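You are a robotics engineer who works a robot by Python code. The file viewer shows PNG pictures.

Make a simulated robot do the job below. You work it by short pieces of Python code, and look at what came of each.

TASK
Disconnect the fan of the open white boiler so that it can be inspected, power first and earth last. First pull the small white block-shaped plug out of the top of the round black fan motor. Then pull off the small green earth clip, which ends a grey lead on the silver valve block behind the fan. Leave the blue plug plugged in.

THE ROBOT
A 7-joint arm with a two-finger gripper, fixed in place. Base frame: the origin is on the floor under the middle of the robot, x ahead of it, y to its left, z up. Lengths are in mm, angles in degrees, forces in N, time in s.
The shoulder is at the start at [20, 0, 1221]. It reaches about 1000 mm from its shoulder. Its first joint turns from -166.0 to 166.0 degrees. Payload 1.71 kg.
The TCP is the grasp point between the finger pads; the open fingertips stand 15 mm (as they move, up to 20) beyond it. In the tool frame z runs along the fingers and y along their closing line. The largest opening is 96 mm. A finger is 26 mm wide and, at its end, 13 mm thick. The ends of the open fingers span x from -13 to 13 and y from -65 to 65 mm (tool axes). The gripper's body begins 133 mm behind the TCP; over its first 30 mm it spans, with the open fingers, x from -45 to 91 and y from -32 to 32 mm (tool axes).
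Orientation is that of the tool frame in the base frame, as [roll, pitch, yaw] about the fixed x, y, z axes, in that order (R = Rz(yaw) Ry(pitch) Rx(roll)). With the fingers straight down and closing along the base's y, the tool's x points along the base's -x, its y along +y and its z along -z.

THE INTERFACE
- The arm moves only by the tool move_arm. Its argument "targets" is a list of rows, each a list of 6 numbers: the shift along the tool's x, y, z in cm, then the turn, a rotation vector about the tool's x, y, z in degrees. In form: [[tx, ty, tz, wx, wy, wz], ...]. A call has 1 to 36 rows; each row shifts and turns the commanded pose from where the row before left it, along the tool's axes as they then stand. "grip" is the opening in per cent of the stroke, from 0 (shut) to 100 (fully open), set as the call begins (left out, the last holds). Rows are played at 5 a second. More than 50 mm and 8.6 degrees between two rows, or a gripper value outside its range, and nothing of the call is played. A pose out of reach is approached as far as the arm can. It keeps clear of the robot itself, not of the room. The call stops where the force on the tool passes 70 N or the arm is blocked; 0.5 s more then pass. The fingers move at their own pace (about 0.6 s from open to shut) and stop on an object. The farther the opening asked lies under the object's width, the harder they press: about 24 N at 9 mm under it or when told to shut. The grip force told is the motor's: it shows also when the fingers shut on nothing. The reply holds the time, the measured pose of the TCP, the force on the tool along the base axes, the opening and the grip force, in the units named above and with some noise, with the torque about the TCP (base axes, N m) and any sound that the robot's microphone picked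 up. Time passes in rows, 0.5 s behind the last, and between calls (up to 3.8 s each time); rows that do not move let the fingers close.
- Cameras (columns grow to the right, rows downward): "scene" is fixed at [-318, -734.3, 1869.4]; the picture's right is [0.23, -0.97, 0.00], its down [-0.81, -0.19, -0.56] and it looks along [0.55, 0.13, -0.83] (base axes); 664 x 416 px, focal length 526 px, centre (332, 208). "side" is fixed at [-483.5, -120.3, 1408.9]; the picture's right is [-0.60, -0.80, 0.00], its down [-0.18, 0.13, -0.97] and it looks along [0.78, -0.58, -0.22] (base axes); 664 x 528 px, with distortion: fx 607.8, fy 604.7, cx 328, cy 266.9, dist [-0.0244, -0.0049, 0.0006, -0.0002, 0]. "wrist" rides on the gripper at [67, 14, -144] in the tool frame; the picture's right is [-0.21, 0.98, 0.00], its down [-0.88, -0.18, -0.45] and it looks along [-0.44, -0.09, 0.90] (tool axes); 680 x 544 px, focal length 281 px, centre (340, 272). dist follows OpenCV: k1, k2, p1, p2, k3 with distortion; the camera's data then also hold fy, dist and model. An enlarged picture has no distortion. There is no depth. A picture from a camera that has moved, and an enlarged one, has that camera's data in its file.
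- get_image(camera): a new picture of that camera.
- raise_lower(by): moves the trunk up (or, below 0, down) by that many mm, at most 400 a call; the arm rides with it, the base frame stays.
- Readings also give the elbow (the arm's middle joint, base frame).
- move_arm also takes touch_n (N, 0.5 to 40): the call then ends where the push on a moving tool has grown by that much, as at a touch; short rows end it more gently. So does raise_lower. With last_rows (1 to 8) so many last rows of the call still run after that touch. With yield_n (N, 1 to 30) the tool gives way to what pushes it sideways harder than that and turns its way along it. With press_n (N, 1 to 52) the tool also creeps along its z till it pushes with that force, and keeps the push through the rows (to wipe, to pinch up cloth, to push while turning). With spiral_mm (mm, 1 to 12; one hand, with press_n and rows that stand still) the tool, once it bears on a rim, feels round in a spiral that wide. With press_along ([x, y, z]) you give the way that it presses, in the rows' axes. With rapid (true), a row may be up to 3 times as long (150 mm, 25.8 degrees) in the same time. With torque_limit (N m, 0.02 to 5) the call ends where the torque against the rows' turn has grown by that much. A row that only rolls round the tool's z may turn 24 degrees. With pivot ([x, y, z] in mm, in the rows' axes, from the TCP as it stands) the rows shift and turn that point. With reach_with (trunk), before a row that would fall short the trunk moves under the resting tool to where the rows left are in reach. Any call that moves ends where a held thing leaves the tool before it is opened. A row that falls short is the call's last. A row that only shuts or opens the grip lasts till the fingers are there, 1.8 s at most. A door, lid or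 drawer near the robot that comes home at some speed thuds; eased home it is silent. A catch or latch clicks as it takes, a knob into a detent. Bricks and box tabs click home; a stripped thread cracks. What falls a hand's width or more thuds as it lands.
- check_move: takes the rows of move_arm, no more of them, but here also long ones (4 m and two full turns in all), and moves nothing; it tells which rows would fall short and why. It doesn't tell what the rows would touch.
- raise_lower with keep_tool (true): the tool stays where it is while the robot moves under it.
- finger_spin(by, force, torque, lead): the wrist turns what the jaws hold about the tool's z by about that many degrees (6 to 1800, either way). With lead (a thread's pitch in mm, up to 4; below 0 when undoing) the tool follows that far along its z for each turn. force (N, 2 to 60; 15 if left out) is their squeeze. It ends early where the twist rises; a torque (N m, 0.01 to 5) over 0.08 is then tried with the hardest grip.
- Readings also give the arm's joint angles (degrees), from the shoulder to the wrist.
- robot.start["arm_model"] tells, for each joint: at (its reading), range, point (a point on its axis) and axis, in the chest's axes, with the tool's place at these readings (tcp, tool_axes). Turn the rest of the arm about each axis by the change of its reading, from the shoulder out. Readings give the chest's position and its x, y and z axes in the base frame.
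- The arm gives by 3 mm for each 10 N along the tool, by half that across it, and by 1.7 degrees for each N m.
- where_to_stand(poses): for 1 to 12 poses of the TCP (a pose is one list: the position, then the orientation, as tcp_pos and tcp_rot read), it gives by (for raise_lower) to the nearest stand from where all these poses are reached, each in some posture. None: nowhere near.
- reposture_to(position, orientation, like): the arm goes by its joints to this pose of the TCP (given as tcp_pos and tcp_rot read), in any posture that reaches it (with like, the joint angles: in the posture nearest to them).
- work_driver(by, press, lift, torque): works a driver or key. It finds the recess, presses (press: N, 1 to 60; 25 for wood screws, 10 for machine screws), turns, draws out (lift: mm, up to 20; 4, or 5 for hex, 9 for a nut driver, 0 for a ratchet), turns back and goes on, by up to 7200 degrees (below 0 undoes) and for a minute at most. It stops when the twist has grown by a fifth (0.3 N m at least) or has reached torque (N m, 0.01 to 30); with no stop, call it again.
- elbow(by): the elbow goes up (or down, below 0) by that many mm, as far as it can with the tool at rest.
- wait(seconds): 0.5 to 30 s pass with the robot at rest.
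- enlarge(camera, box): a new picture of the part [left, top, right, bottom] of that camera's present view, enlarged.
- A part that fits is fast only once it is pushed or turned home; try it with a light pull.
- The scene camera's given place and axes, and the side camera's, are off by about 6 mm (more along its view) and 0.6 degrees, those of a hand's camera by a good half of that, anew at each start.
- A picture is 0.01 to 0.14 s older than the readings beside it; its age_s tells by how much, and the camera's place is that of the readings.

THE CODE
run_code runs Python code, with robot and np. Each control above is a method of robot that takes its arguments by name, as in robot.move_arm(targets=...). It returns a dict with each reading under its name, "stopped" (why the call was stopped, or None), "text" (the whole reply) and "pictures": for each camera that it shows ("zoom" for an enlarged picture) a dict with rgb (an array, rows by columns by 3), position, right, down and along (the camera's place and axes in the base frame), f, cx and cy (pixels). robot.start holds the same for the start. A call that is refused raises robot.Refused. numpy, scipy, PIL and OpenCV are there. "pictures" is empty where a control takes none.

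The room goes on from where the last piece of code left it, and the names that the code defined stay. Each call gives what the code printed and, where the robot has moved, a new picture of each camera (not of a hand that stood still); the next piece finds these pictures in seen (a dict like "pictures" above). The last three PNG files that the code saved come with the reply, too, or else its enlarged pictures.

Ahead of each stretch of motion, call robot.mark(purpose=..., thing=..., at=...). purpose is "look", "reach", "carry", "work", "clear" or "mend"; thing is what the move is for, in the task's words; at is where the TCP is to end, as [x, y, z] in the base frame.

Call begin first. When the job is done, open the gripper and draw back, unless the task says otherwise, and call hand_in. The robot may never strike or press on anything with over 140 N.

Request:
begin()

```text
The code runs in /workdir/runs/start0.
time: 0.0
tcp_pos: [306.6, -313.1, 1315.8]
tcp_rot: [180.0, -0.1, -180.0]
contact_force: [-0.1, 0.0, -0.3]
moment: [-0.01, 0.0, 0.0]
grip_width: 96.0
grasp_force: 0.0
joint angles: [47.4, 4.4, -3.1, 99.2, 1.0, 75.8, -50.7]
elbow: [62.3, -51.5, 1616.5]
trunk travel left (down, up): [-300.0, 86.0]
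chest position: [20.5, 0.9, 1220.1]
chest axes: [[0.9999, 0.0, -0.0165], [0.0, 1.0, 0.0001], [0.0165, -0.0001, 0.9999]]
at 0 s; pictures: scene, wrist, side
```

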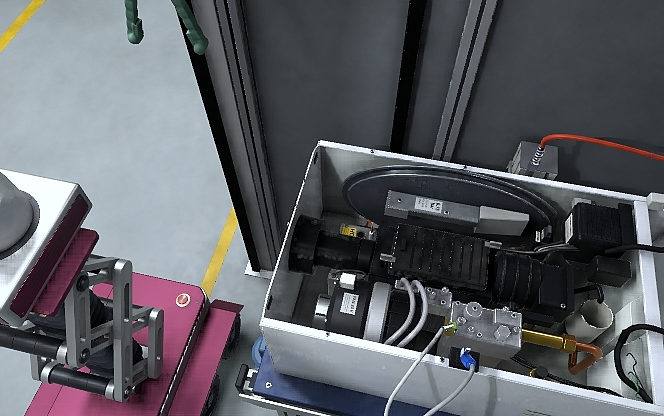

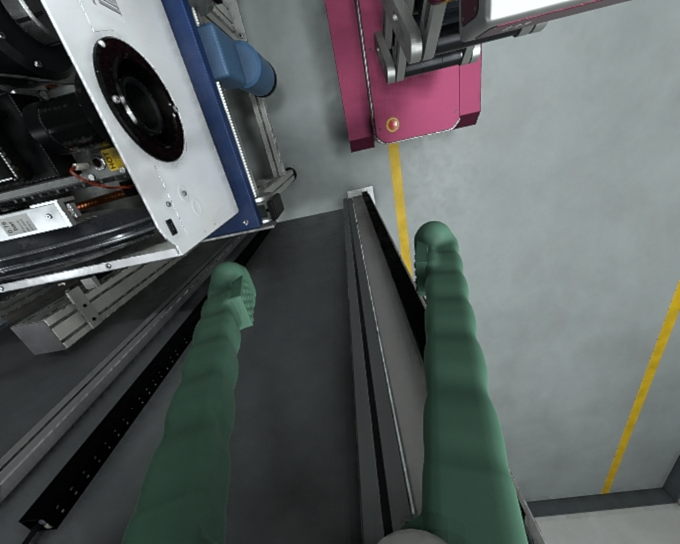

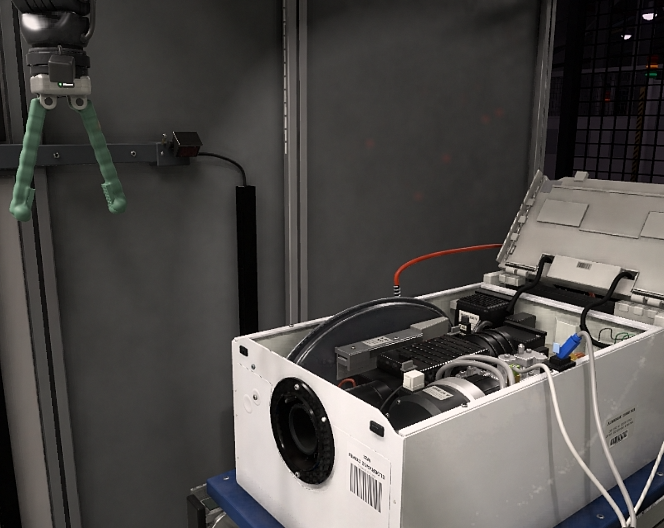

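```python
from PIL import Image
import json
print({k:v for k,v in robot.start.items() if k not in('pictures','text')})
for c,p in robot.start['pictures'].items():
    print(c,{k:v for k,v in p.items() if k!='rgb'})
Z={}
Z['sc1']=robot.enlarge(camera='scene',box=[300,250,410,340])['pictures']['zoom']
Z['sc2']=robot.enlarge(camera='scene',box=[410,290,520,380])['pictures']['zoom']
Z['sd1']=robot.enlarge(camera='side',box=[370,340,480,430])['pictures']['zoom']
for k in Z: print(k,Z[k]['rgb'].shape,{a:b for a,b in Z[k].items() if a!='rgb'})
```

```text
{'stopped': None, 'time': 0.0, 'tcp_pos': [306.6, -313.1, 1315.8], 'tcp_rot': [180.0, -0.1, -180.0], 'contact_force': [-0.1, 0.0, -0.3], 'moment': [-0.01, 0.0, 0.0], 'grip_width': 96.0, 'grasp_force': 0.0, 'joint angles': [47.4, 4.4, -3.1, 99.2, 1.0, 75.8, -50.7], 'elbow': [62.3, -51.5, 1616.5], 'trunk travel left (down, up)': [-300.0, 86.0], 'chest position': [20.5, 0.9, 1220.1], 'chest axes': [[0.9999, 0.0, -0.0165], [0.0, 1.0, 0.0001], [0.0165, -0.0001, 0.9999]], 'arm_model': {'at': [47.37, 4.4, -3.13, 99.16, 1.0, 75.8, -50.72], 'range': [[-164.0, 164.0], [-84.0, 118.0], [-147.0, 147.0], [2.0, 147.0], [-164.0, 164.0], [-115.0, 115.0], [-172.0, 172.0]], 'point': [[2.6, 0.0, -168.9], [-0.2, 0.1, 0.5], [4.1, -6.8, 121.0], [38.5, -52.3, 399.6], [110.9, -140.2, 412.9], [253.5, -312.5, 361.5], [255.9, -312.5, 291.5]], 'axis': [[0.0165, -0.0001, -0.9999], [0.7357, 0.6772, 0.0121], [0.0354, -0.0564, 0.9978], [0.7715, 0.6361, 0.0085], [0.6215, -0.7507, -0.2241], [0.7738, 0.6329, 0.0255], [0.0335, -0.0007, -0.9994]], 'slides': [False, False, False, False, False, False, False], 'tcp': [262.1, -312.7, 104.7], 'tool_axes': [[-0.9994, 0.0001, -0.0335], [0.0002, 1.0, -0.0007], [0.0335, -0.0007, -0.9994]]}}
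scene {'position': array([-318. , -734.3, 1869.4]), 'right': array([ 0.2267, -0.974 ,  0.    ]), 'down': array([-0.8067, -0.1878, -0.5603]), 'along': array([ 0.5457,  0.127 , -0.8283]), 'f': 526.0, 'cx': 332.0, 'cy': 208.0, 'age_s': 0.039}
wrist {'position': array([ 239.3, -299. , 1459.5]), 'right': array([ 0.2075,  0.9782, -0.0014]), 'down': array([ 0.8759, -0.1852,  0.4454]), 'along': array([ 0.4355, -0.0937, -0.8953]), 'f': 280.7, 'cx': 340.0, 'cy': 272.0, 'age_s': 0.022}
side {'position': array([-483.5, -120.3, 1408.9]), 'right': array([-0.5997, -0.8002,  0.    ]), 'down': array([-0.1789,  0.134 , -0.9747]), 'along': array([ 0.78  , -0.5845, -0.2235]), 'f': 607.8, 'cx': 328.0, 'cy': 266.9, 'fy': 604.7, 'dist': array([-0.0244, -0.0049,  0.0006, -0.0002,  0.    ]), 'model': 'radial', 'age_s': 0.068}
sc1 (416, 664, 3) {'position': array([-318. , -734.3, 1869.4]), 'right': array([ 0.2267, -0.974 ,  0.    ]), 'down': array([-0.8067, -0.1878, -0.5603]), 'along': array([ 0.5457,  0.127 , -0.8283]), 'f': 2431.4, 'cx': 225.7, 'cy': -194.1, 'age_s': 0.039}
sc2 (416, 664, 3) {'position': array([-318. , -734.3, 1869.4]), 'right': array([ 0.2267, -0.974 ,  0.    ]), 'down': array([-0.8067, -0.1878, -0.5603]), 'along': array([ 0.5457,  0.127 , -0.8283]), 'f': 2431.4, 'cx': -282.8, 'cy': -379.0, 'age_s': 0.039}
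sd1 (524, 664, 3) {'position': array([-483.5, -120.3, 1408.9]), 'right': array([-0.5997, -0.8002,  0.    ]), 'down': array([-0.1789,  0.134 , -0.9747]), 'along': array([ 0.78  , -0.5845, -0.2235]), 'f': 3500.4, 'cx': -228.3, 'cy': -423.6, 'age_s': 0.068}
at 0 s; pictures: 002_zoom.png, 003_zoom.png, 004_zoom.png
```

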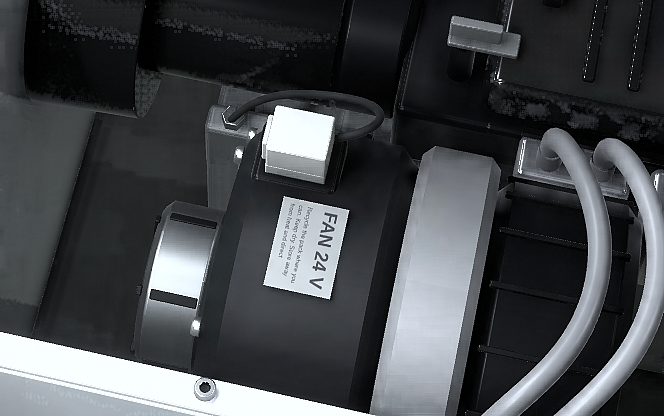

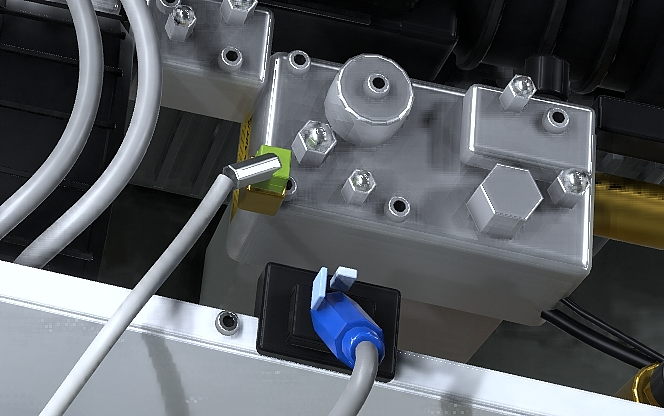

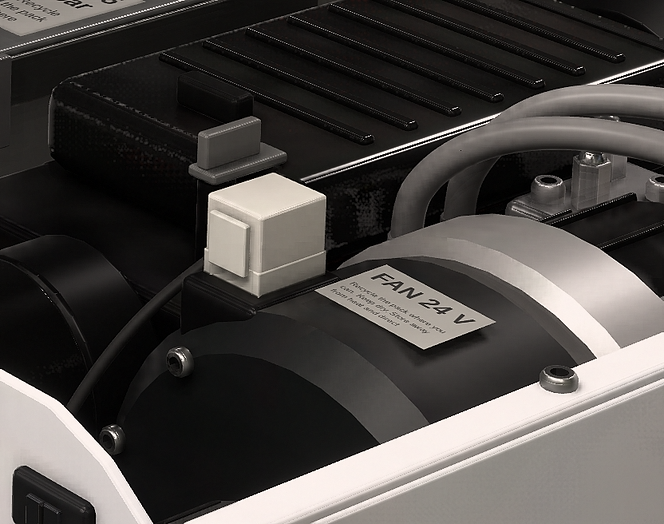

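```python
Z['sd2']=robot.enlarge(camera='side',box=[490,325,600,412])['pictures']['zoom']
Z['sd3']=robot.enlarge(camera='side',box=[505,350,555,390])['pictures']['zoom']
Z['sc3']=robot.enlarge(camera='scene',box=[425,305,485,350])['pictures']['zoom']
for k in ['sd2','sd3','sc3']: print(k,Z[k]['rgb'].shape,{a:b for a,b in Z[k].items() if a!='rgb'})
```

```text
sd2 (524, 664, 3) {'position': array([-483.5, -120.3, 1408.9]), 'right': array([-0.5997, -0.8002,  0.    ]), 'down': array([-0.1789,  0.134 , -0.9747]), 'along': array([ 0.78  , -0.5845, -0.2235]), 'f': 3606.0, 'cx': -962.2, 'cy': -347.0, 'age_s': 0.068}
sd3 (524, 664, 3) {'position': array([-483.5, -120.3, 1408.9]), 'right': array([-0.5997, -0.8002,  0.    ]), 'down': array([-0.1789,  0.134 , -0.9747]), 'along': array([ 0.78  , -0.5845, -0.2235]), 'f': 7839.9, 'cx': -2283.6, 'cy': -1079.3, 'age_s': 0.068}
sc3 (416, 664, 3) {'position': array([-318. , -734.3, 1869.4]), 'right': array([ 0.2267, -0.974 ,  0.    ]), 'down': array([-0.8067, -0.1878, -0.5603]), 'along': array([ 0.5457,  0.127 , -0.8283]), 'f': 4862.9, 'cx': -805.1, 'cy': -896.7, 'age_s': 0.039}
at 0 s; pictures: 005_zoom.png, 006_zoom.png, 007_zoom.png
```

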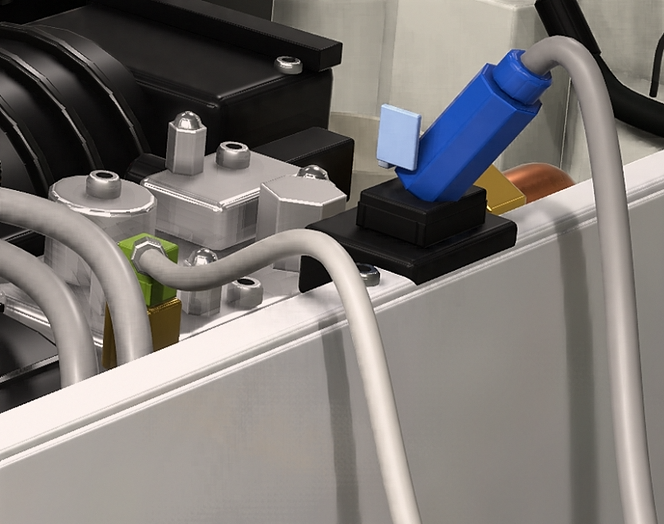

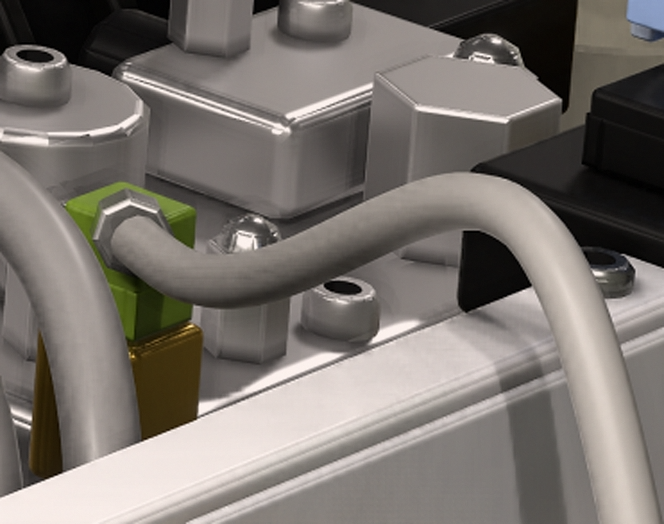

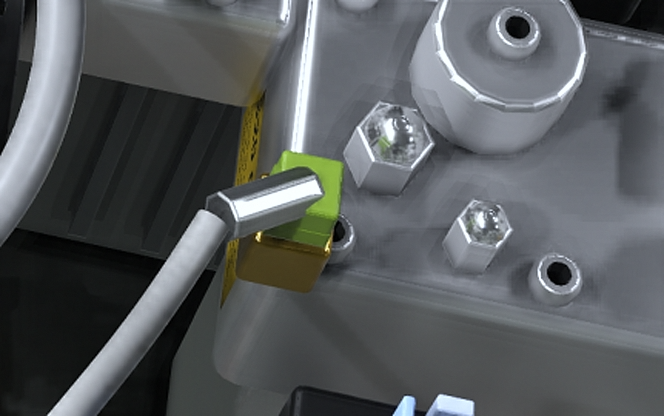

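```python
def ray(p,u,v):
    d=np.array(p['along'])+np.array(p['right'])*(u-p['cx'])/p['f']+np.array(p['down'])*(v-p['cy'])/p.get('fy',p['f'])
    return np.array(p['position'],float),d/np.linalg.norm(d)
def tri(*obs):
    A=np.zeros((3,3));b=np.zeros(3);rs=[]
    for p,u,v in obs:
        o,d=ray(p,u,v);M=np.eye(3)-np.outer(d,d);A+=M;b+=M@o;rs.append((o,M))
    X=np.linalg.solve(A,b)
    return X,[round(float(np.linalg.norm(M@(X-o))),1) for o,M in rs]
def proj(p,X):
    d=np.array(X)-np.array(p['position'])
    z=d@p['along']
    return np.array([p['cx']+p['f']*(d@p['right'])/z,p['cy']+p.get('fy',p['f'])*(d@p['down'])/z])
def onz(p,u,v,z):
    o,d=ray(p,u,v);return o+d*(z-o[2])/d[2]
np.set_printoptions(precision=1,suppress=True)
for a,b in [((275,105),(209,194)),((334,116),(274,173)),((326,159),(326,196)),((266,149),(260,217))]:
    print('plug',tri((Z['sc1'],*a),(Z['sd1'],*b)))
print('plug bottom', tri((Z['sc1'],323,183),(Z['sd1'],325,274)), tri((Z['sc1'],264,172),(Z['sd1'],259,298)))
print('screw rim', tri((Z['sc1'],205,386),(Z['sd1'],559,373)))
print('screw rim2', tri((Z['sc2'],228,321),(Z['sd2'],366,270)))
print('cyl screw', tri((Z['sc3'],517,26),(Z['sd3'],35,56)))
print('screw', tri((Z['sc3'],559,272),(Z['sd3'],342,288)))
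for a,b in [((284,151),(64,204)),((342,160),(122,182)),((338,217),(195,209))]:
    print('clip',tri((Z['sc3'],*a),(Z['sd3'],*b)))
print('ferrule end',tri((Z['sc3'],218,215),(Z['sd3'],128,236)))
print('brass', tri((Z['sc3'],329,255),(Z['sd3'],199,328)))
print('blue top',tri((Z['sc2'],367,349),(Z['sd2'],530,65)))
Z['sc4']=robot.enlarge(camera='scene',box=[330,260,370,300])['pictures']['zoom']
Z['sd4']=robot.enlarge(camera='side',box=[390,360,440,400])['pictures']['zoom']
Z['sc5']=robot.enlarge(camera='scene',box=[280,200,580,416])['pictures']['zoom']
```

```text
plug (array([  73.3, -662.5, 1084.8]), [3.3, 3.3])
plug (array([  73.7, -684.1, 1084.6]), [3.4, 3.4])
plug (array([  56.8, -684.6, 1084.2]), [3.3, 3.3])
plug (array([  56.1, -662.9, 1084.6]), [2.8, 2.8])
plug bottom (array([  56.3, -684.4, 1064.9]), [3.5, 3.5]) (array([  56. , -662.6, 1064.8]), [3.3, 3.3])
screw rim (array([ -33.3, -661.9, 1080.5]), [3.6, 3.6])
screw rim2 (array([ -34.2, -840.8, 1080.8]), [4.1, 4.1])
cyl screw (array([  71.3, -885.7, 1061.2]), [3.6, 3.6])
screw (array([  36.6, -900.8, 1038.8]), [3.8, 3.8])
clip (array([  38.3, -847.7, 1061.9]), [3.4, 3.4])
clip (array([  38.3, -857.8, 1062.4]), [3.8, 3.8])
clip (array([  28.1, -858. , 1062.1]), [3.5, 3.5])
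ferrule end (array([  22.2, -837.3, 1065.9]), [3.5, 3.5])
brass (array([  27.2, -859.4, 1047.3]), [3.5, 3.5])
blue top (array([ -49.9, -876.7, 1127.9]), [3.6, 3.6])
at 0 s; pictures: 008_zoom.png, 009_zoom.png, 010_zoom.png
```

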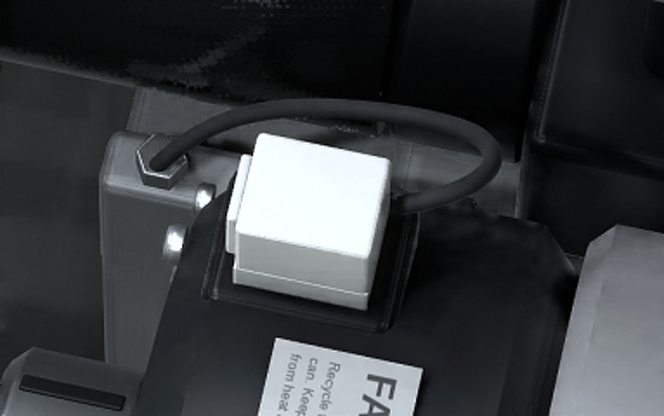

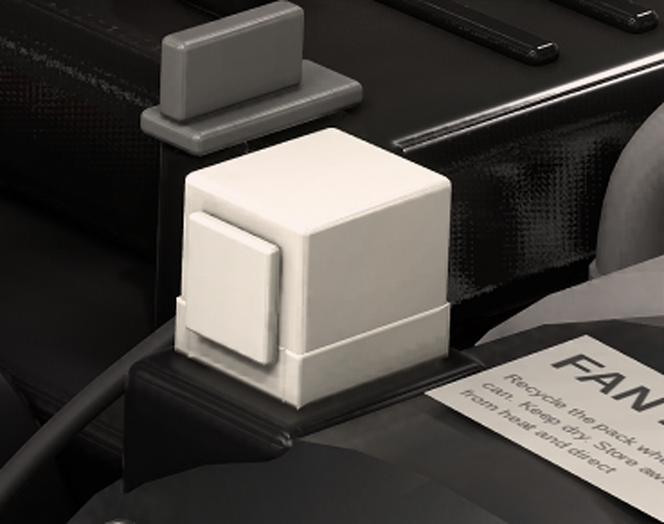

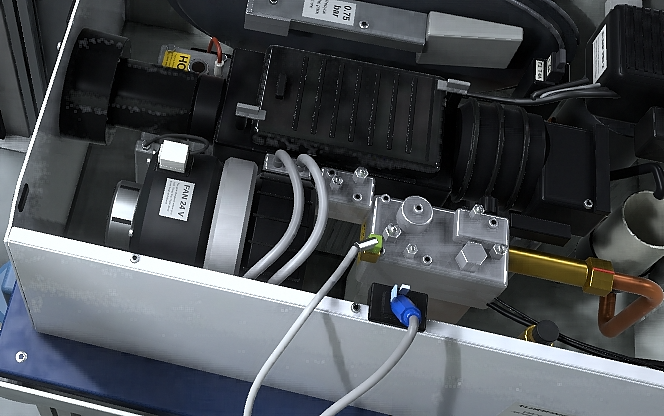

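```python
from scipy.spatial.transform import Rotation as Rot, Slerp
def RM(rpy): return Rot.from_euler('xyz',rpy,degrees=True).as_matrix()
def RPY(R): return Rot.from_matrix(R).as_euler('xyz',degrees=True)
R0=RM([180,0,180])
def Rax(ax,a): return Rot.from_rotvec(np.array(ax,float)/np.linalg.norm(ax)*np.radians(a)).as_matrix()
def row(p0,Ra,p1,Rb):
    return list(Ra.T@(np.array(p1)-np.array(p0))/10)+list(Rot.from_matrix(Ra.T@Rb).as_rotvec(degrees=True))
p0=np.array(robot.start['tcp_pos']);Rs=RM(robot.start['tcp_rot'])
print(robot.check_move(targets=[row(p0,Rs,[65,-673,1150],R0),row([65,-673,1150],R0,[65,-673,1088],R0)])['text'])
for yaw in (0,90,-90,125,-55):
  for lean in (0,15,25,35,45):
    R=Rax([1,0,0],-lean)@Rax([0,0,1],yaw)@R0
    r=robot.where_to_stand(poses=[[33,-853,1062]+list(RPY(R)),[33,-853,1095]+list(RPY(R))])
    print(yaw,lean,R[:,2].round(2).tolist(),r['text'][:150])
a=robot.enlarge(camera='side',box=[0,150,140,235])
b=robot.enlarge(camera='wrist',box=[180,200,480,380])
c=robot.enlarge(camera='scene',box=[110,0,220,70])
```

```text
every row is in reach
0 0 [0.0, 0.0, -1.0] by: None
0 15 [0.0, -0.26, -0.97] by: None
0 25 [0.0, -0.42, -0.91] by: None
0 35 [0.0, -0.57, -0.82] by: None
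0 45 [0.0, -0.71, -0.71] by: 0.0
90 0 [-0.0, 0.0, -1.0] by: None
90 15 [-0.0, -0.26, -0.97] by: None
90 25 [-0.0, -0.42, -0.91] by: None
90 35 [-0.0, -0.57, -0.82] by: None
90 45 [-0.0, -0.71, -0.71] by: 0.0
-90 0 [0.0, 0.0, -1.0] by: None
-90 15 [0.0, -0.26, -0.97] by: None
-90 25 [0.0, -0.42, -0.91] by: None
-90 35 [0.0, -0.57, -0.82] by: None
-90 45 [0.0, -0.71, -0.71] by: 0.0
125 0 [-0.0, -0.0, -1.0] by: None
125 15 [-0.0, -0.26, -0.97] by: None
125 25 [-0.0, -0.42, -0.91] by: None
125 35 [-0.0, -0.57, -0.82] by: None
125 45 [-0.0, -0.71, -0.71] by: 0.0
-55 0 [0.0, 0.0, -1.0] by: None
-55 15 [0.0, -0.26, -0.97] by: None
-55 25 [0.0, -0.42, -0.91] by: None
-55 35 [0.0, -0.57, -0.82] by: None
-55 45 [0.0, -0.71, -0.71] by: 0.0
at 0 s; pictures: scene, wrist, side, 037_zoom.png, 038_zoom.png, 039_zoom.png
```

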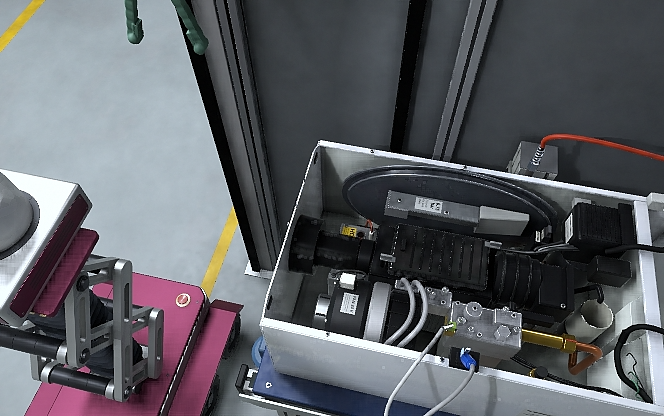

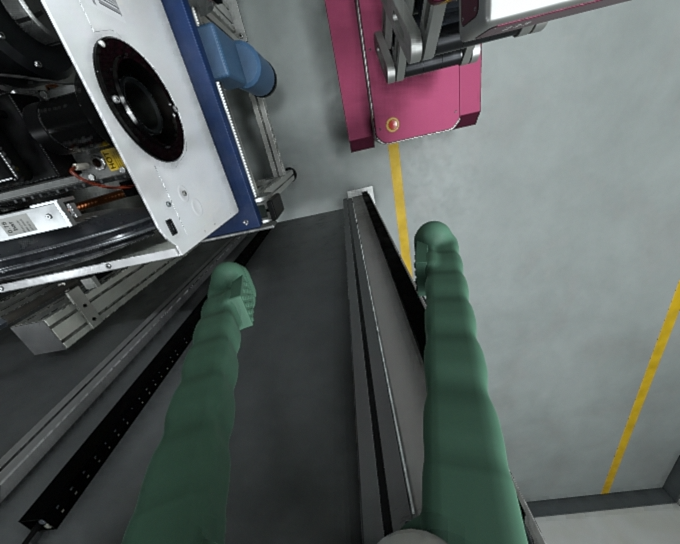

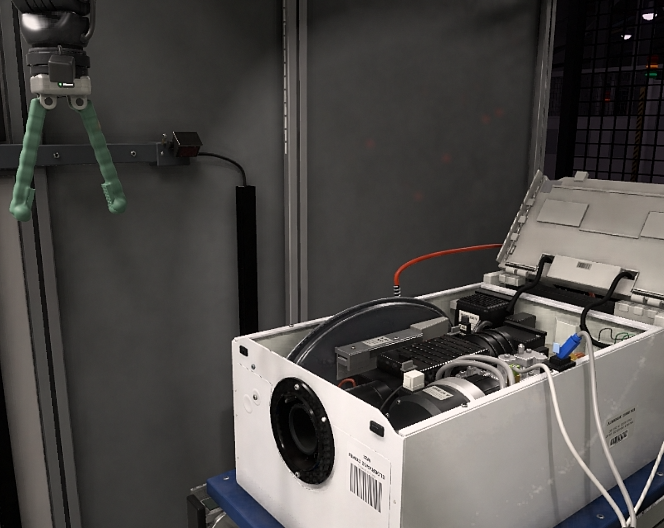

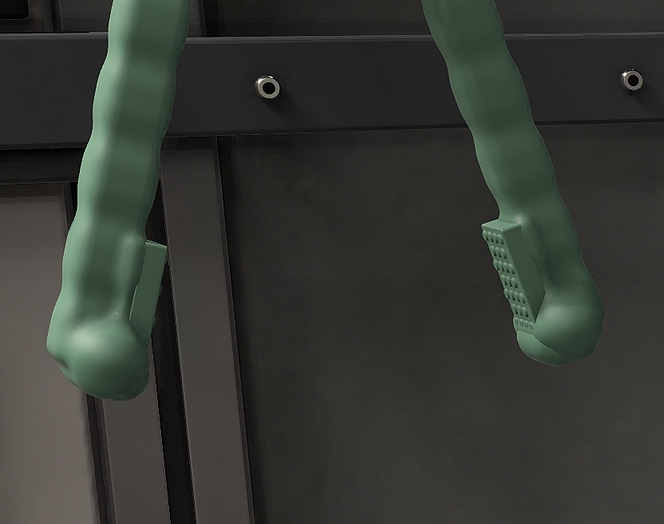

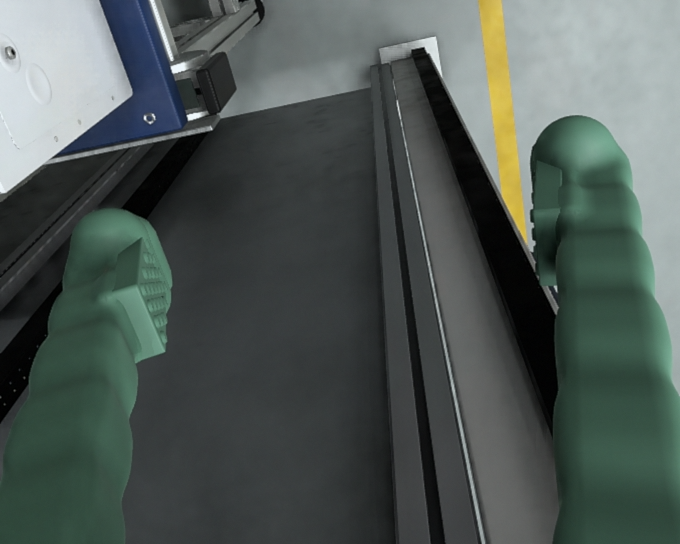

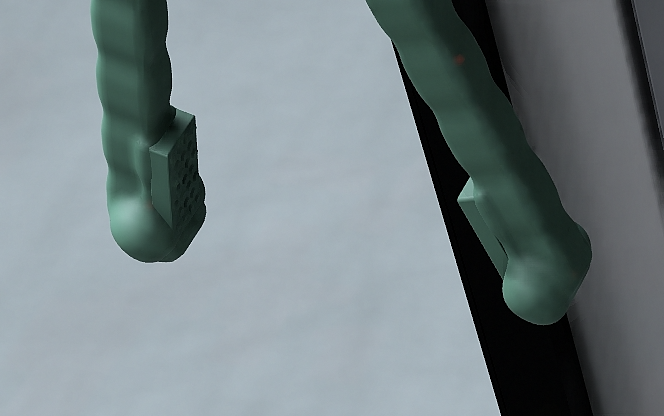

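```python
from scipy.interpolate import CubicSpline, PchipInterpolator
cur={'p':p0.copy(),'R':Rs.copy()}
def rows_from(poses,start=None):
    p,R=(cur['p'],cur['R']) if start is None else start
    out=[]
    for q,S in poses:
        out.append([float(x) for x in row(p,R,q,S)]);p,R=np.array(q,float),S
    return out
def bez(P,t):
    P=[np.array(x,float) for x in P]
    while len(P)>1: P=[a*(1-t)+b*t for a,b in zip(P[:-1],P[1:])]
    return P[0]
def ease(n):
    t=np.arange(1,n+1)/n
    return 0.35*t+0.65*(3*t**2-2*t**3)
def path(ctrl,Rend,n,start=None,rspan=(0,1)):
    p,R=(cur['p'],cur['R']) if start is None else start
    P=[p]+list(ctrl)
    tt=np.linspace(0,1,400);pts=np.array([bez(P,t) for t in tt])
    s=np.r_[0,np.cumsum(np.linalg.norm(np.diff(pts,axis=0),axis=1))]
    s=s/s[-1] if s[-1]>1e-6 else tt
    sl=Slerp([0,1],Rot.from_matrix([R,Rend]))
    return [(bez(P,np.interp(e,s,tt)),sl(np.clip((e-rspan[0])/(rspan[1]-rspan[0]),0,1)).as_matrix()) for e in ease(n)]
def show(r):
    print({k:r[k] for k in ('time','stopped','tcp_pos','tcp_rot','contact_force','moment','grip_width','grasp_force','joint angles','elbow','chest position') if k in r})
    for l in r['text'].split('\n'):
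        if 'sound' in l or 'heard' in l or 'short' in l: print(l)
def go(poses,**kw):
    rows=rows_from(poses)
    r=robot.move_arm(targets=rows,**kw)
    if r['stopped']: cur['p']=np.array(r['tcp_pos']);cur['R']=RM(r['tcp_rot'])
    else: cur['p']=np.array(poses[-1][0],float);cur['R']=poses[-1][1]
    print(r['text']);return r
tgt=[65,-674,1140]
P=path([[120,-590,1300],[65,-674,1230],tgt],R0,15)
rw=np.array(rows_from(P));print(np.linalg.norm(rw[:,:3],axis=1))
print(robot.check_move(targets=rw.tolist())['text'])
robot.mark(purpose='reach',thing='small white plug on the fan motor',at=[65,-674,1090])
r=go(P,grip=52)
```

```text
[1.6 2.4 3.  3.5 3.9 4.2 4.4 4.5 4.4 4.2 3.9 3.5 3.  2.4 1.6]
every row is in reach
time: 4.2
tcp_pos: [63.9, -673.2, 1137.9]
tcp_rot: [-179.9, -0.1, -180.0]
contact_force: [0.4, -0.8, -0.2]
moment: [0.0, -0.01, -0.02]
grip_width: 50.1
grasp_force: 0.1
joint angles: [83.8, 51.2, -10.5, 53.6, 9.4, 75.7, -92.7]
elbow: [49.2, -335.4, 1442.0]
joints allow a turn about the tool's z of: [280.0, -90.0]
trunk travel left (down, up): [-300.0, 86.0]
chest position: [20.4, 0.9, 1220.1]
chest axes: [[0.9999, 0.0, -0.0164], [0.0, 1.0, 0.0], [0.0164, 0.0, 0.9999]]
at 4 s; pictures: scene, wrist, side
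```

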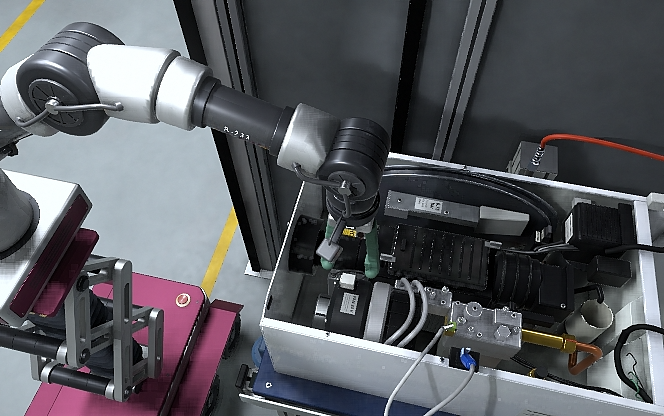

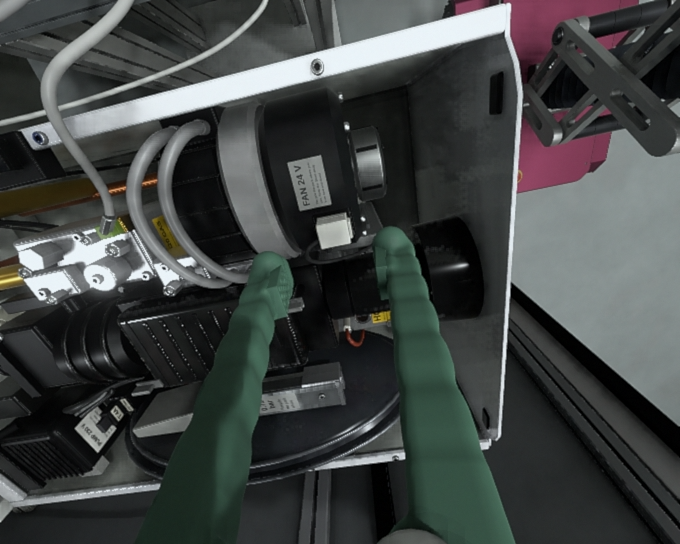

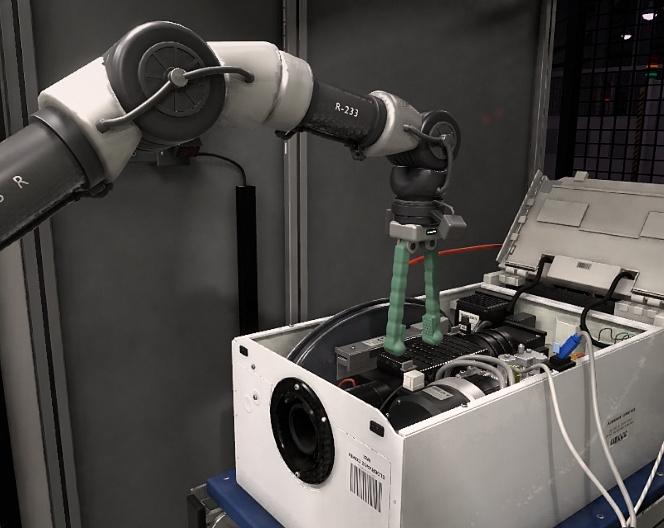

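```python
def zoom(k,cam,box):
    Z[k]=robot.enlarge(camera=cam,box=box)['pictures']['zoom'];return Z[k]
zoom('w1','wrist',[275,190,400,290])
zoom('sd5','side',[365,305,465,400])
zoom('sc6','scene',[305,235,395,300])
for k in ['w1','sd5','sc6']: print(k,Z[k]['rgb'].shape,{a:b for a,b in Z[k].items() if a!='rgb'})
for X in [[73.5,-662.5,1084.6],[73.5,-684.3,1084.6],[56.5,-684.3,1084.6],[56.5,-662.5,1084.6]]: print(proj(Z['w1'],X))
```

```text
w1 (544, 680, 3) {'position': array([  -3.2, -659.1, 1282.8]), 'right': array([ 0.2,  1. , -0. ]), 'down': array([ 0.9, -0.2,  0.4]), 'along': array([ 0.4, -0.1, -0.9]), 'f': 1527.0, 'cx': 353.6, 'cy': 446.1, 'age_s': 0.052}
sd5 (524, 664, 3) {'position': array([-483.5, -120.3, 1408.9]), 'right': array([-0.6, -0.8,  0. ]), 'down': array([-0.2,  0.1, -1. ]), 'along': array([ 0.8, -0.6, -0.2]), 'f': 3321.1, 'cx': -144.4, 'cy': -209.1, 'age_s': 0.098}
sc6 (416, 664, 3) {'position': array([-318. , -734.3, 1869.4]), 'right': array([ 0.2, -1. ,  0. ]), 'down': array([-0.8, -0.2, -0.6]), 'along': array([ 0.5,  0.1, -0.8]), 'f': 3366.6, 'cx': 216.8, 'cy': -172.8, 'age_s': 0.069}
[449.2 297.1]
[295.5 327.1]
[267.4 212.4]
[426.4 180. ]
at 4 s; pictures: 044_zoom.png, 045_zoom.png, 046_zoom.png
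```

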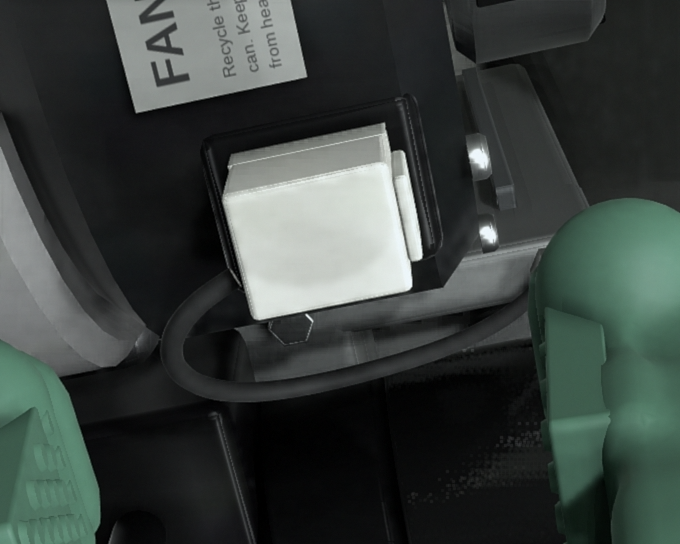

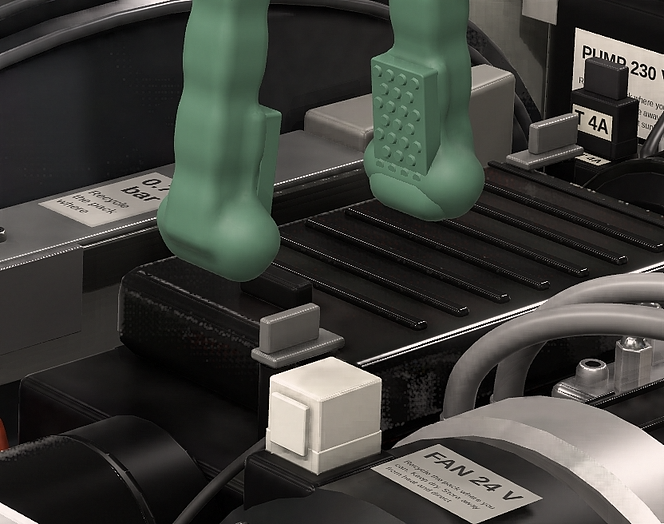

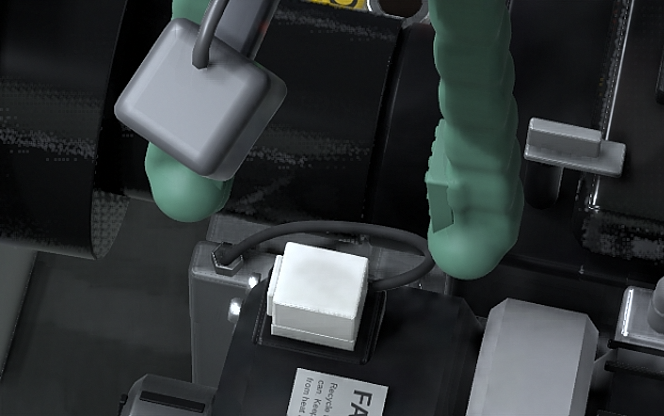

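```python
zoom('w2','wrist',[235,205,435,345])
zoom('w3','wrist',[20,180,170,300])
zoom('sd6','side',[378,308,452,362])
for k in ['w2','w3','sd6']: print(k,Z[k]['rgb'].shape,{a:b for a,b in Z[k].items() if a in('f','cx','cy')})
print(tri((Z['sd5'],246,246),(Z['sc6'],185,186)),tri((Z['sd5'],455,186),(Z['sc6'],463,243)))
```

```text
w2 (544, 680, 3) {'f': 954.4, 'cx': 357.0, 'cy': 261.8}
w3 (544, 680, 3) {'f': 1272.5, 'cx': 1450.7, 'cy': 417.1}
sd6 (524, 664, 3) {'f': 5439.9, 'cx': -447.5, 'cy': -351.7}
(array([  60.1, -639.6, 1128.7]), [3.8, 3.8]) (array([  59.4, -709.6, 1129.1]), [4.3, 4.3])
at 4 s; pictures: 047_zoom.png, 048_zoom.png, 049_zoom.png
```

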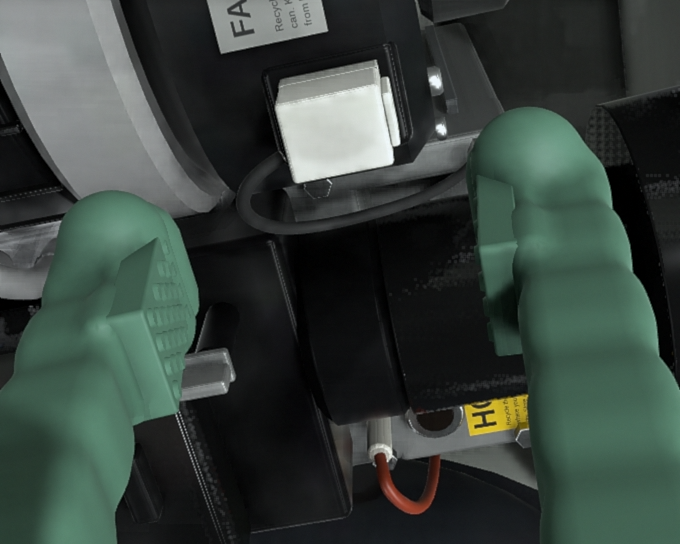

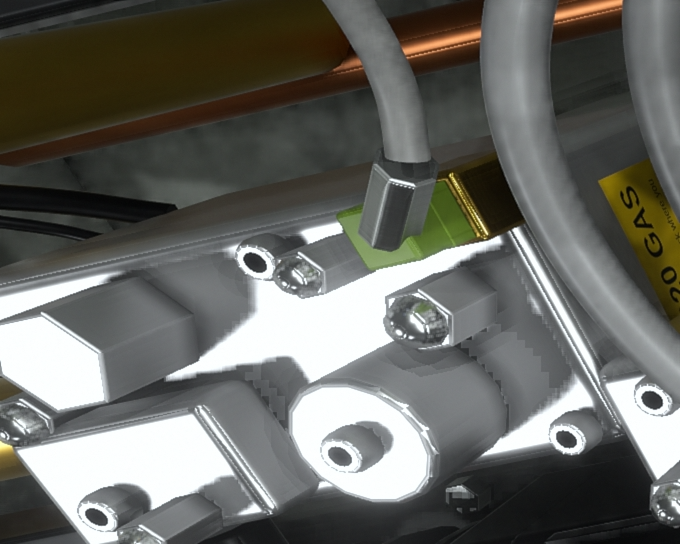

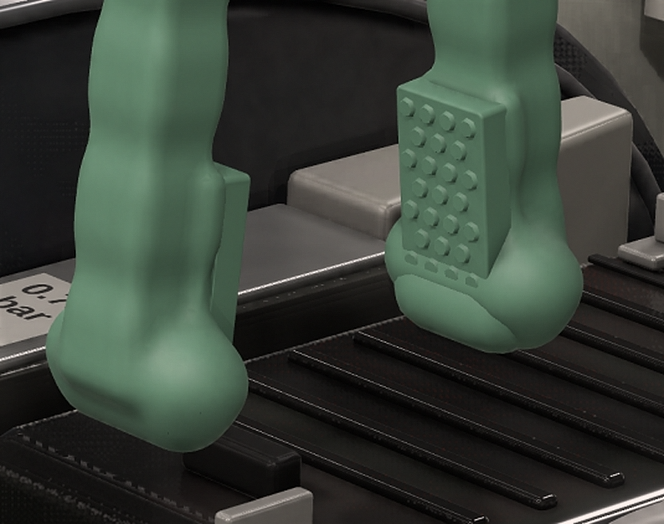

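```python
from scipy.optimize import least_squares
T1=(np.array(r['tcp_pos']),RM(r['tcp_rot']))
camof=lambda k:'wrist' if k[0]=='w' else ('scene' if k[:2]=='sc' else 'side')
TOOL={k:T1 for k in ['w1','w2','w3']}
OBS={ # world points
'pA':[('sc1',275,105),('sd1',209,194),('sc4',258,132),('sd4',185,177),('w1',413,290)],
'pB':[('sc1',334,116),('sd1',274,173),('sc4',391,158),('sd4',332,127),('w1',254,321)],
'pC':[('sc1',326,159),('sd1',326,196),('sc4',374,258),('sd4',452,179),('w1',222,194)],
'pD':[('sc1',266,149),('sd1',260,217),('sc4',238,233),('sd4',305,231),('w1',389,160)],
'pDb':[('sc4',233,283),('sd4',299,409),('w1',385,123)],
'pCb':[('sc4',367,310),('sd4',448,354),('w1',230,154)],
'lab1':[('sc1',280,196),('sd1',379,264),('w1',306,77)],
'lab2':[('sc1',344,208),('sd1',377,264),('w1',135,112)],
'cyl':[('sc3',517,26),('sd3',35,56),('w3',341,456)],
'scr':[('sc3',559,272),('sd3',342,288),('w3',254,262)],
'cA':[('sc3',284,151),('sd3',64,204),('w3',421,259)],
'cB':[('sc3',342,160),('sd3',122,182),('w3',370,271)],
'cC':[('sc3',338,217),('sd3',195,209),('w3',337,215)],
'rim':[('sc1',205,386),('sd1',559,373)],
'rim2':[('sc2',228,321),('sd2',366,270)],
}
OBS['lab1']=[('sc1',280,196),('sd1',331,294),('w1',306,77)]
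# finger points: (name, sx, sy) in tool axes
FO=[('top',-1,-1,T1,[('sd6',398,88),('w2',178,412)]),
    ('top',1,-1,T1,[('sd6',484,117),('w2',143,309),('sc6',426,178)]),
    ('bot',-1,-1,T1,[('sd6',403,248)]),
    ('bot',1,-1,T1,[('sd6',488,279),('w2',157,238)]),
    ('top',1,1,T1,[('sd6',249,175),('w2',479,245)]),
    ('top',-1,1,T1,[('w2',497,355)]),
    ('bot',1,1,T1,[('w2',476,174)]),
    ('sph',1,1,T1,[('sd5',246,246),('sc6',185,186),('w2',527,163)]),
    ('sph',1,-1,T1,[('sd5',455,186),('sc6',463,243),('w2',112,245)])]
F0={'top':[8,25,-17],'bot':[8,27,7],'sph':[4,35,9]}
def corr(k,E):
    p=dict(Z[k]);e=E[camof(k)]
    dR=Rot.from_rotvec(np.radians(e[3:])).as_matrix();dp=e[:3]
    if camof(k)=='wrist':
        Rt=TOOL[k][1];dR=Rt@dR@Rt.T;dp=Rt@dp
    p['position']=np.array(p['position'])+dp
    for a in('right','down','along'):p[a]=dR@np.array(p[a])
    return p
def bundle(verbose=True):
    names=list(OBS);fn=list(F0)
    x0=np.r_[np.zeros(18),np.concatenate([tri(*[(Z[k],u,v) for k,u,v in OBS[n]])[0] for n in names]),np.concatenate([F0[n] for n in fn])]
    def un(x):
        E={'scene':x[:6],'side':x[6:12],'wrist':x[12:18]}
        W={n:x[18+3*i:21+3*i] for i,n in enumerate(names)};o=18+3*len(names)
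        return E,W,{n:x[o+3*i:o+3+3*i] for i,n in enumerate(fn)}
    lab=[]
    def res(x):
        E,W,F=un(x);C={};out=[];lab.clear()
        def add(n,k,u,v,X,s):
            if k not in C:C[k]=corr(k,E)
            p=C[k];d=(X-p['position'])@p['along']
            e=(proj(p,X)-[u,v])*d/p['f'];out.extend(e/s);lab.append((n,k,e.round(1)))
        for n in names:
            for k,u,v in OBS[n]:add(n,k,u,v,W[n],0.4)
        for n,sx,sy,T,ob in FO:
            X=T[0]+T[1]@(F[n]*[sx,sy,1])
            for k,u,v in ob:add(n+str((sx,sy)),k,u,v,X,1.0 if n[:3]=='sph' else 0.5)
        out.extend(x[:18]/np.array([5,5,5,.5,.5,.5]*2+[3,3,3,.3,.3,.3]))
        out.append((F['sph'][2]+9-18.5)/1.5)
        return np.array(out)
    s=least_squares(res,x0,loss='soft_l1');res(s.x)
    E,W,F=un(s.x)
    if verbose:
        print(E);print(F)
        for n in W:print(n,W[n])
        print([l for l in lab if np.abs(l[2]).max()>0.7])
    return E,W,F
E,W,F=bundle()
```

```text
{'scene': array([-5.4, -1.1,  0.4,  0.1,  0.1, -0. ]), 'side': array([ 3.8,  0.4, -1.2, -0.2,  0.1, -0.1]), 'wrist': array([-0.6,  4.9,  6.7, -0.2,  0.1, -0.1])}
{'top': array([  8.8,  23.8, -21.7]), 'bot': array([ 8.7, 26.4,  4.2]), 'sph': array([ 8. , 35.2,  8.6])}
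pA [  68.3 -661.1 1086. ]
pB [  68.6 -682.7 1086. ]
pC [  51.4 -683.  1085.8]
pD [  50.8 -661.3 1085.9]
pDb [  50.9 -661.2 1066.5]
pCb [  51.  -683.1 1066.6]
lab1 [  41.9 -670.  1068.4]
lab2 [  42.2 -692.2 1069.6]
cyl [  65.9 -883.6 1063.2]
scr [  31.1 -898.5 1041.5]
cA [  33.1 -845.8 1064.1]
cB [  33.3 -855.8 1064.3]
cC [  23.1 -856.  1064.1]
rim [ -38.  -660.2 1082.3]
rim2 [ -38.9 -838.8 1082.9]
[('lab1', 'sc1', array([1.2, 0.3])), ('lab1', 'sd1', array([-4. , -0.2])), ('lab2', 'sd1', array([0.8, 0. ])), ('lab2', 'w1', array([1.8, 0. ])), ('sph(1, 1)', 'sd5', array([-1.1, -0.2])), ('sph(1, 1)', 'w2', array([ 0.1, -0.8])), ('sph(1, -1)', 'sd5', array([-1.6, -0.3])), ('sph(1, -1)', 'sc6', array([0.9, 0.3])), ('sph(1, -1)', 'w2', array([ 0.4, -1.1]))]
at 4 s; pictures: none, as the robot has not moved
```

```python
del OBS['lab1'],OBS['lab2']
E,W,F=bundle()
def T(*ob): return tri(*[(corr(k,E),u,v) for k,u,v in ob])
print('lead apex',T(('sc4',497,160),('w1',172,350)))
print('lead end',T(('sc4',395,205),('w1',235,280)))
print('gland',T(('sc4',161,159),('sc6',228,256),('w2',476,165)))
print('lead side',T(('sc4',180,148),('sd1',75,415)))
print('label',T(('sc1',280,196),('w1',306,77)),T(('sc1',344,208),('w1',135,112),('sd1',377,264)),T(('sc1',331,299),('sd1',496,322)),T(('sc1',263,285),('sd1',423,349)))
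print('plate',T(('sc4',205,297),('w1',412,96),('sd4',287,438)),T(('sc4',387,331),('w1',205,142)))
print('latch', T(('sc4',228,219),('w1',402,150),('sd4',270,250)),T(('sc4',243,155),('w1',423,260),('sd4',188,213)))
print('hex on z', [onz(corr('w1',E),290,328,z) for z in (1080,1070,1060,1050)])
zoom('w4','wrist',[295,225,365,281])
zoom('w5','wrist',[205,80,405,240])
zoom('sd7','side',[375,355,495,440])
```

```text
{'scene': array([-5.7, -1.7,  0.7,  0.1,  0.1, -0. ]), 'side': array([ 3.4,  0.7, -1.4, -0.3,  0.1, -0.1]), 'wrist': array([-0.7,  5. ,  6.8, -0.2,  0.1, -0.1])}
{'top': array([  8.8,  23.8, -21.7]), 'bot': array([ 8.7, 26.4,  4.2]), 'sph': array([ 8. , 35.2,  8.6])}
pA [  68.3 -661.  1086. ]
pB [  68.6 -682.6 1086. ]
pC [  51.3 -682.9 1085.8]
pD [  50.8 -661.2 1085.9]
pDb [  50.9 -661.1 1066.4]
pCb [  50.9 -683.1 1066.6]
cyl [  65.8 -883.5 1063.3]
scr [  31.  -898.4 1041.6]
cA [  33.  -845.7 1064.2]
cB [  33.2 -855.7 1064.4]
cC [  23.  -855.9 1064.2]
rim [ -38.1 -660.1 1082.3]
rim2 [ -39.  -838.8 1083. ]
[('sph(1, 1)', 'sd5', array([-1.1, -0.3])), ('sph(1, 1)', 'w2', array([ 0.2, -0.8])), ('sph(1, -1)', 'sd5', array([-1.5, -0.3])), ('sph(1, -1)', 'sc6', array([1. , 0.3])), ('sph(1, -1)', 'w2', array([ 0.4, -1.1]))]
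lead apex (array([  76.9, -698. , 1073.1]), [1.6, 1.6])
lead end (array([  64.5, -684.7, 1078.9]), [0.4, 0.4])
gland (array([ 110. , -636.9,  986.5]), [1.5, 1.0, 2.5])
lead side (array([  92.4, -643. , 1025.8]), [0.1, 0.1])
label (array([  41.1, -669.4, 1071.1]), [0.7, 0.7]) (array([  42.3, -692.6, 1069.4]), [0.7, 1.5, 1.0]) (array([   8.3, -694.3, 1067. ]), [0.1, 0.1]) (array([   8. , -669.9, 1067.3]), [0.1, 0.1])
plate (array([  48.2, -656.9, 1065.3]), [0.3, 0.3, 0.1]) (array([  49.3, -686.7, 1063.7]), [0.2, 0.2])
latch (array([  52.2, -659. , 1083.8]), [1.2, 1.7, 0.9]) (array([  65.6, -659.2, 1083.2]), [0.4, 0.2, 0.2])
hex on z [array([  72.9, -679. , 1080. ]), array([  76.7, -680.3, 1070. ]), array([  80.6, -681.5, 1060. ]), array([  84.4, -682.8, 1050. ])]
at 4 s; pictures: 050_zoom.png, 051_zoom.png, 052_zoom.png
```

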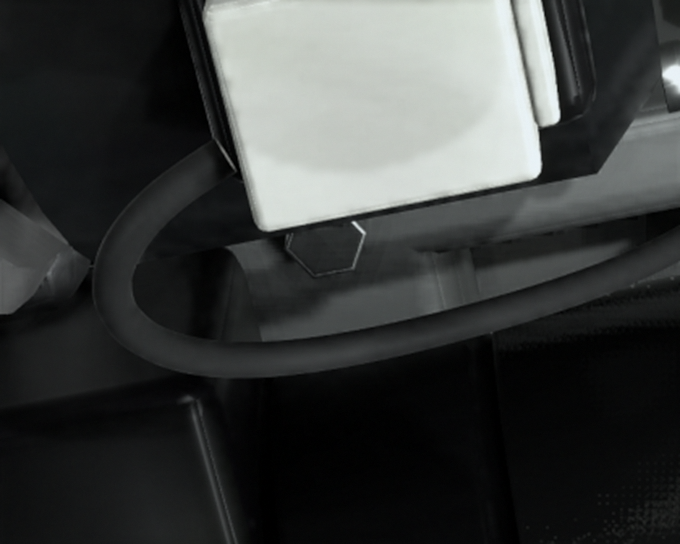

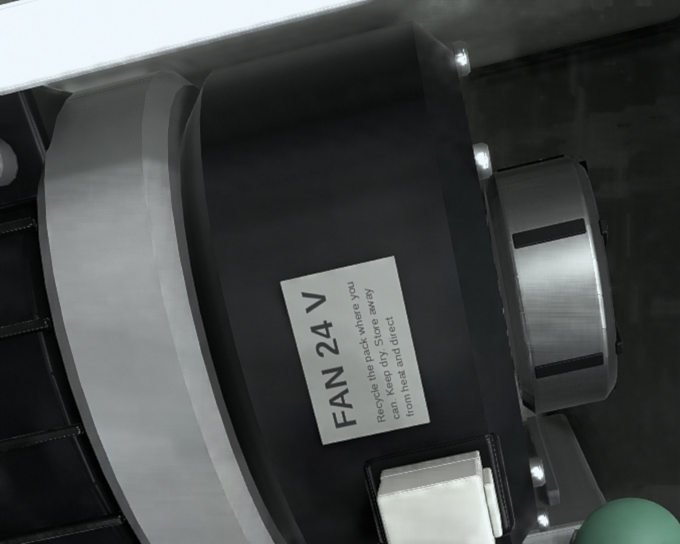

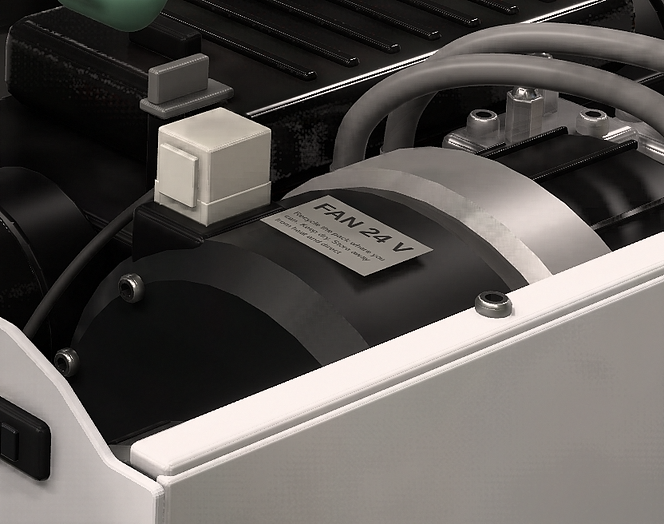

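```python
robot.mark(purpose='reach',thing='small white plug on the fan motor',at=[60,-671,1090])
off=np.array([1.1,-0.8,2.1])
g=np.array([59.7,-670.8,1090])+off
r=go(path([[g[0],g[1],1120],g],R0,7),grip=44)
T2=(np.array(r['tcp_pos']),RM(r['tcp_rot']))
zoom('w6','wrist',[265,205,415,325]);TOOL['w6']=T2
zoom('sd8','side',[380,345,450,400])
zoom('sc7','scene',[315,255,385,300])
```

```text
time: 6.1
tcp_pos: [59.7, -670.6, 1091.1]
tcp_rot: [-179.9, 0.2, -180.0]
contact_force: [-0.6, -0.5, 1.3]
moment: [-0.01, 0.04, 0.01]
grip_width: 42.0
grasp_force: 0.1
joint angles: [84.1, 52.6, -10.0, 59.0, 9.7, 68.9, -93.6]
elbow: [48.9, -340.4, 1433.7]
joints allow a turn about the tool's z of: [290.0, -100.0]
trunk travel left (down, up): [-300.0, 86.0]
chest position: [20.5, 0.9, 1220.1]
chest axes: [[0.9999, 0.0, -0.0164], [0.0, 1.0, 0.0], [0.0164, 0.0, 0.9999]]
at 6 s; pictures: scene, wrist, side, 054_zoom.png, 055_zoom.png, 056_zoom.png
```

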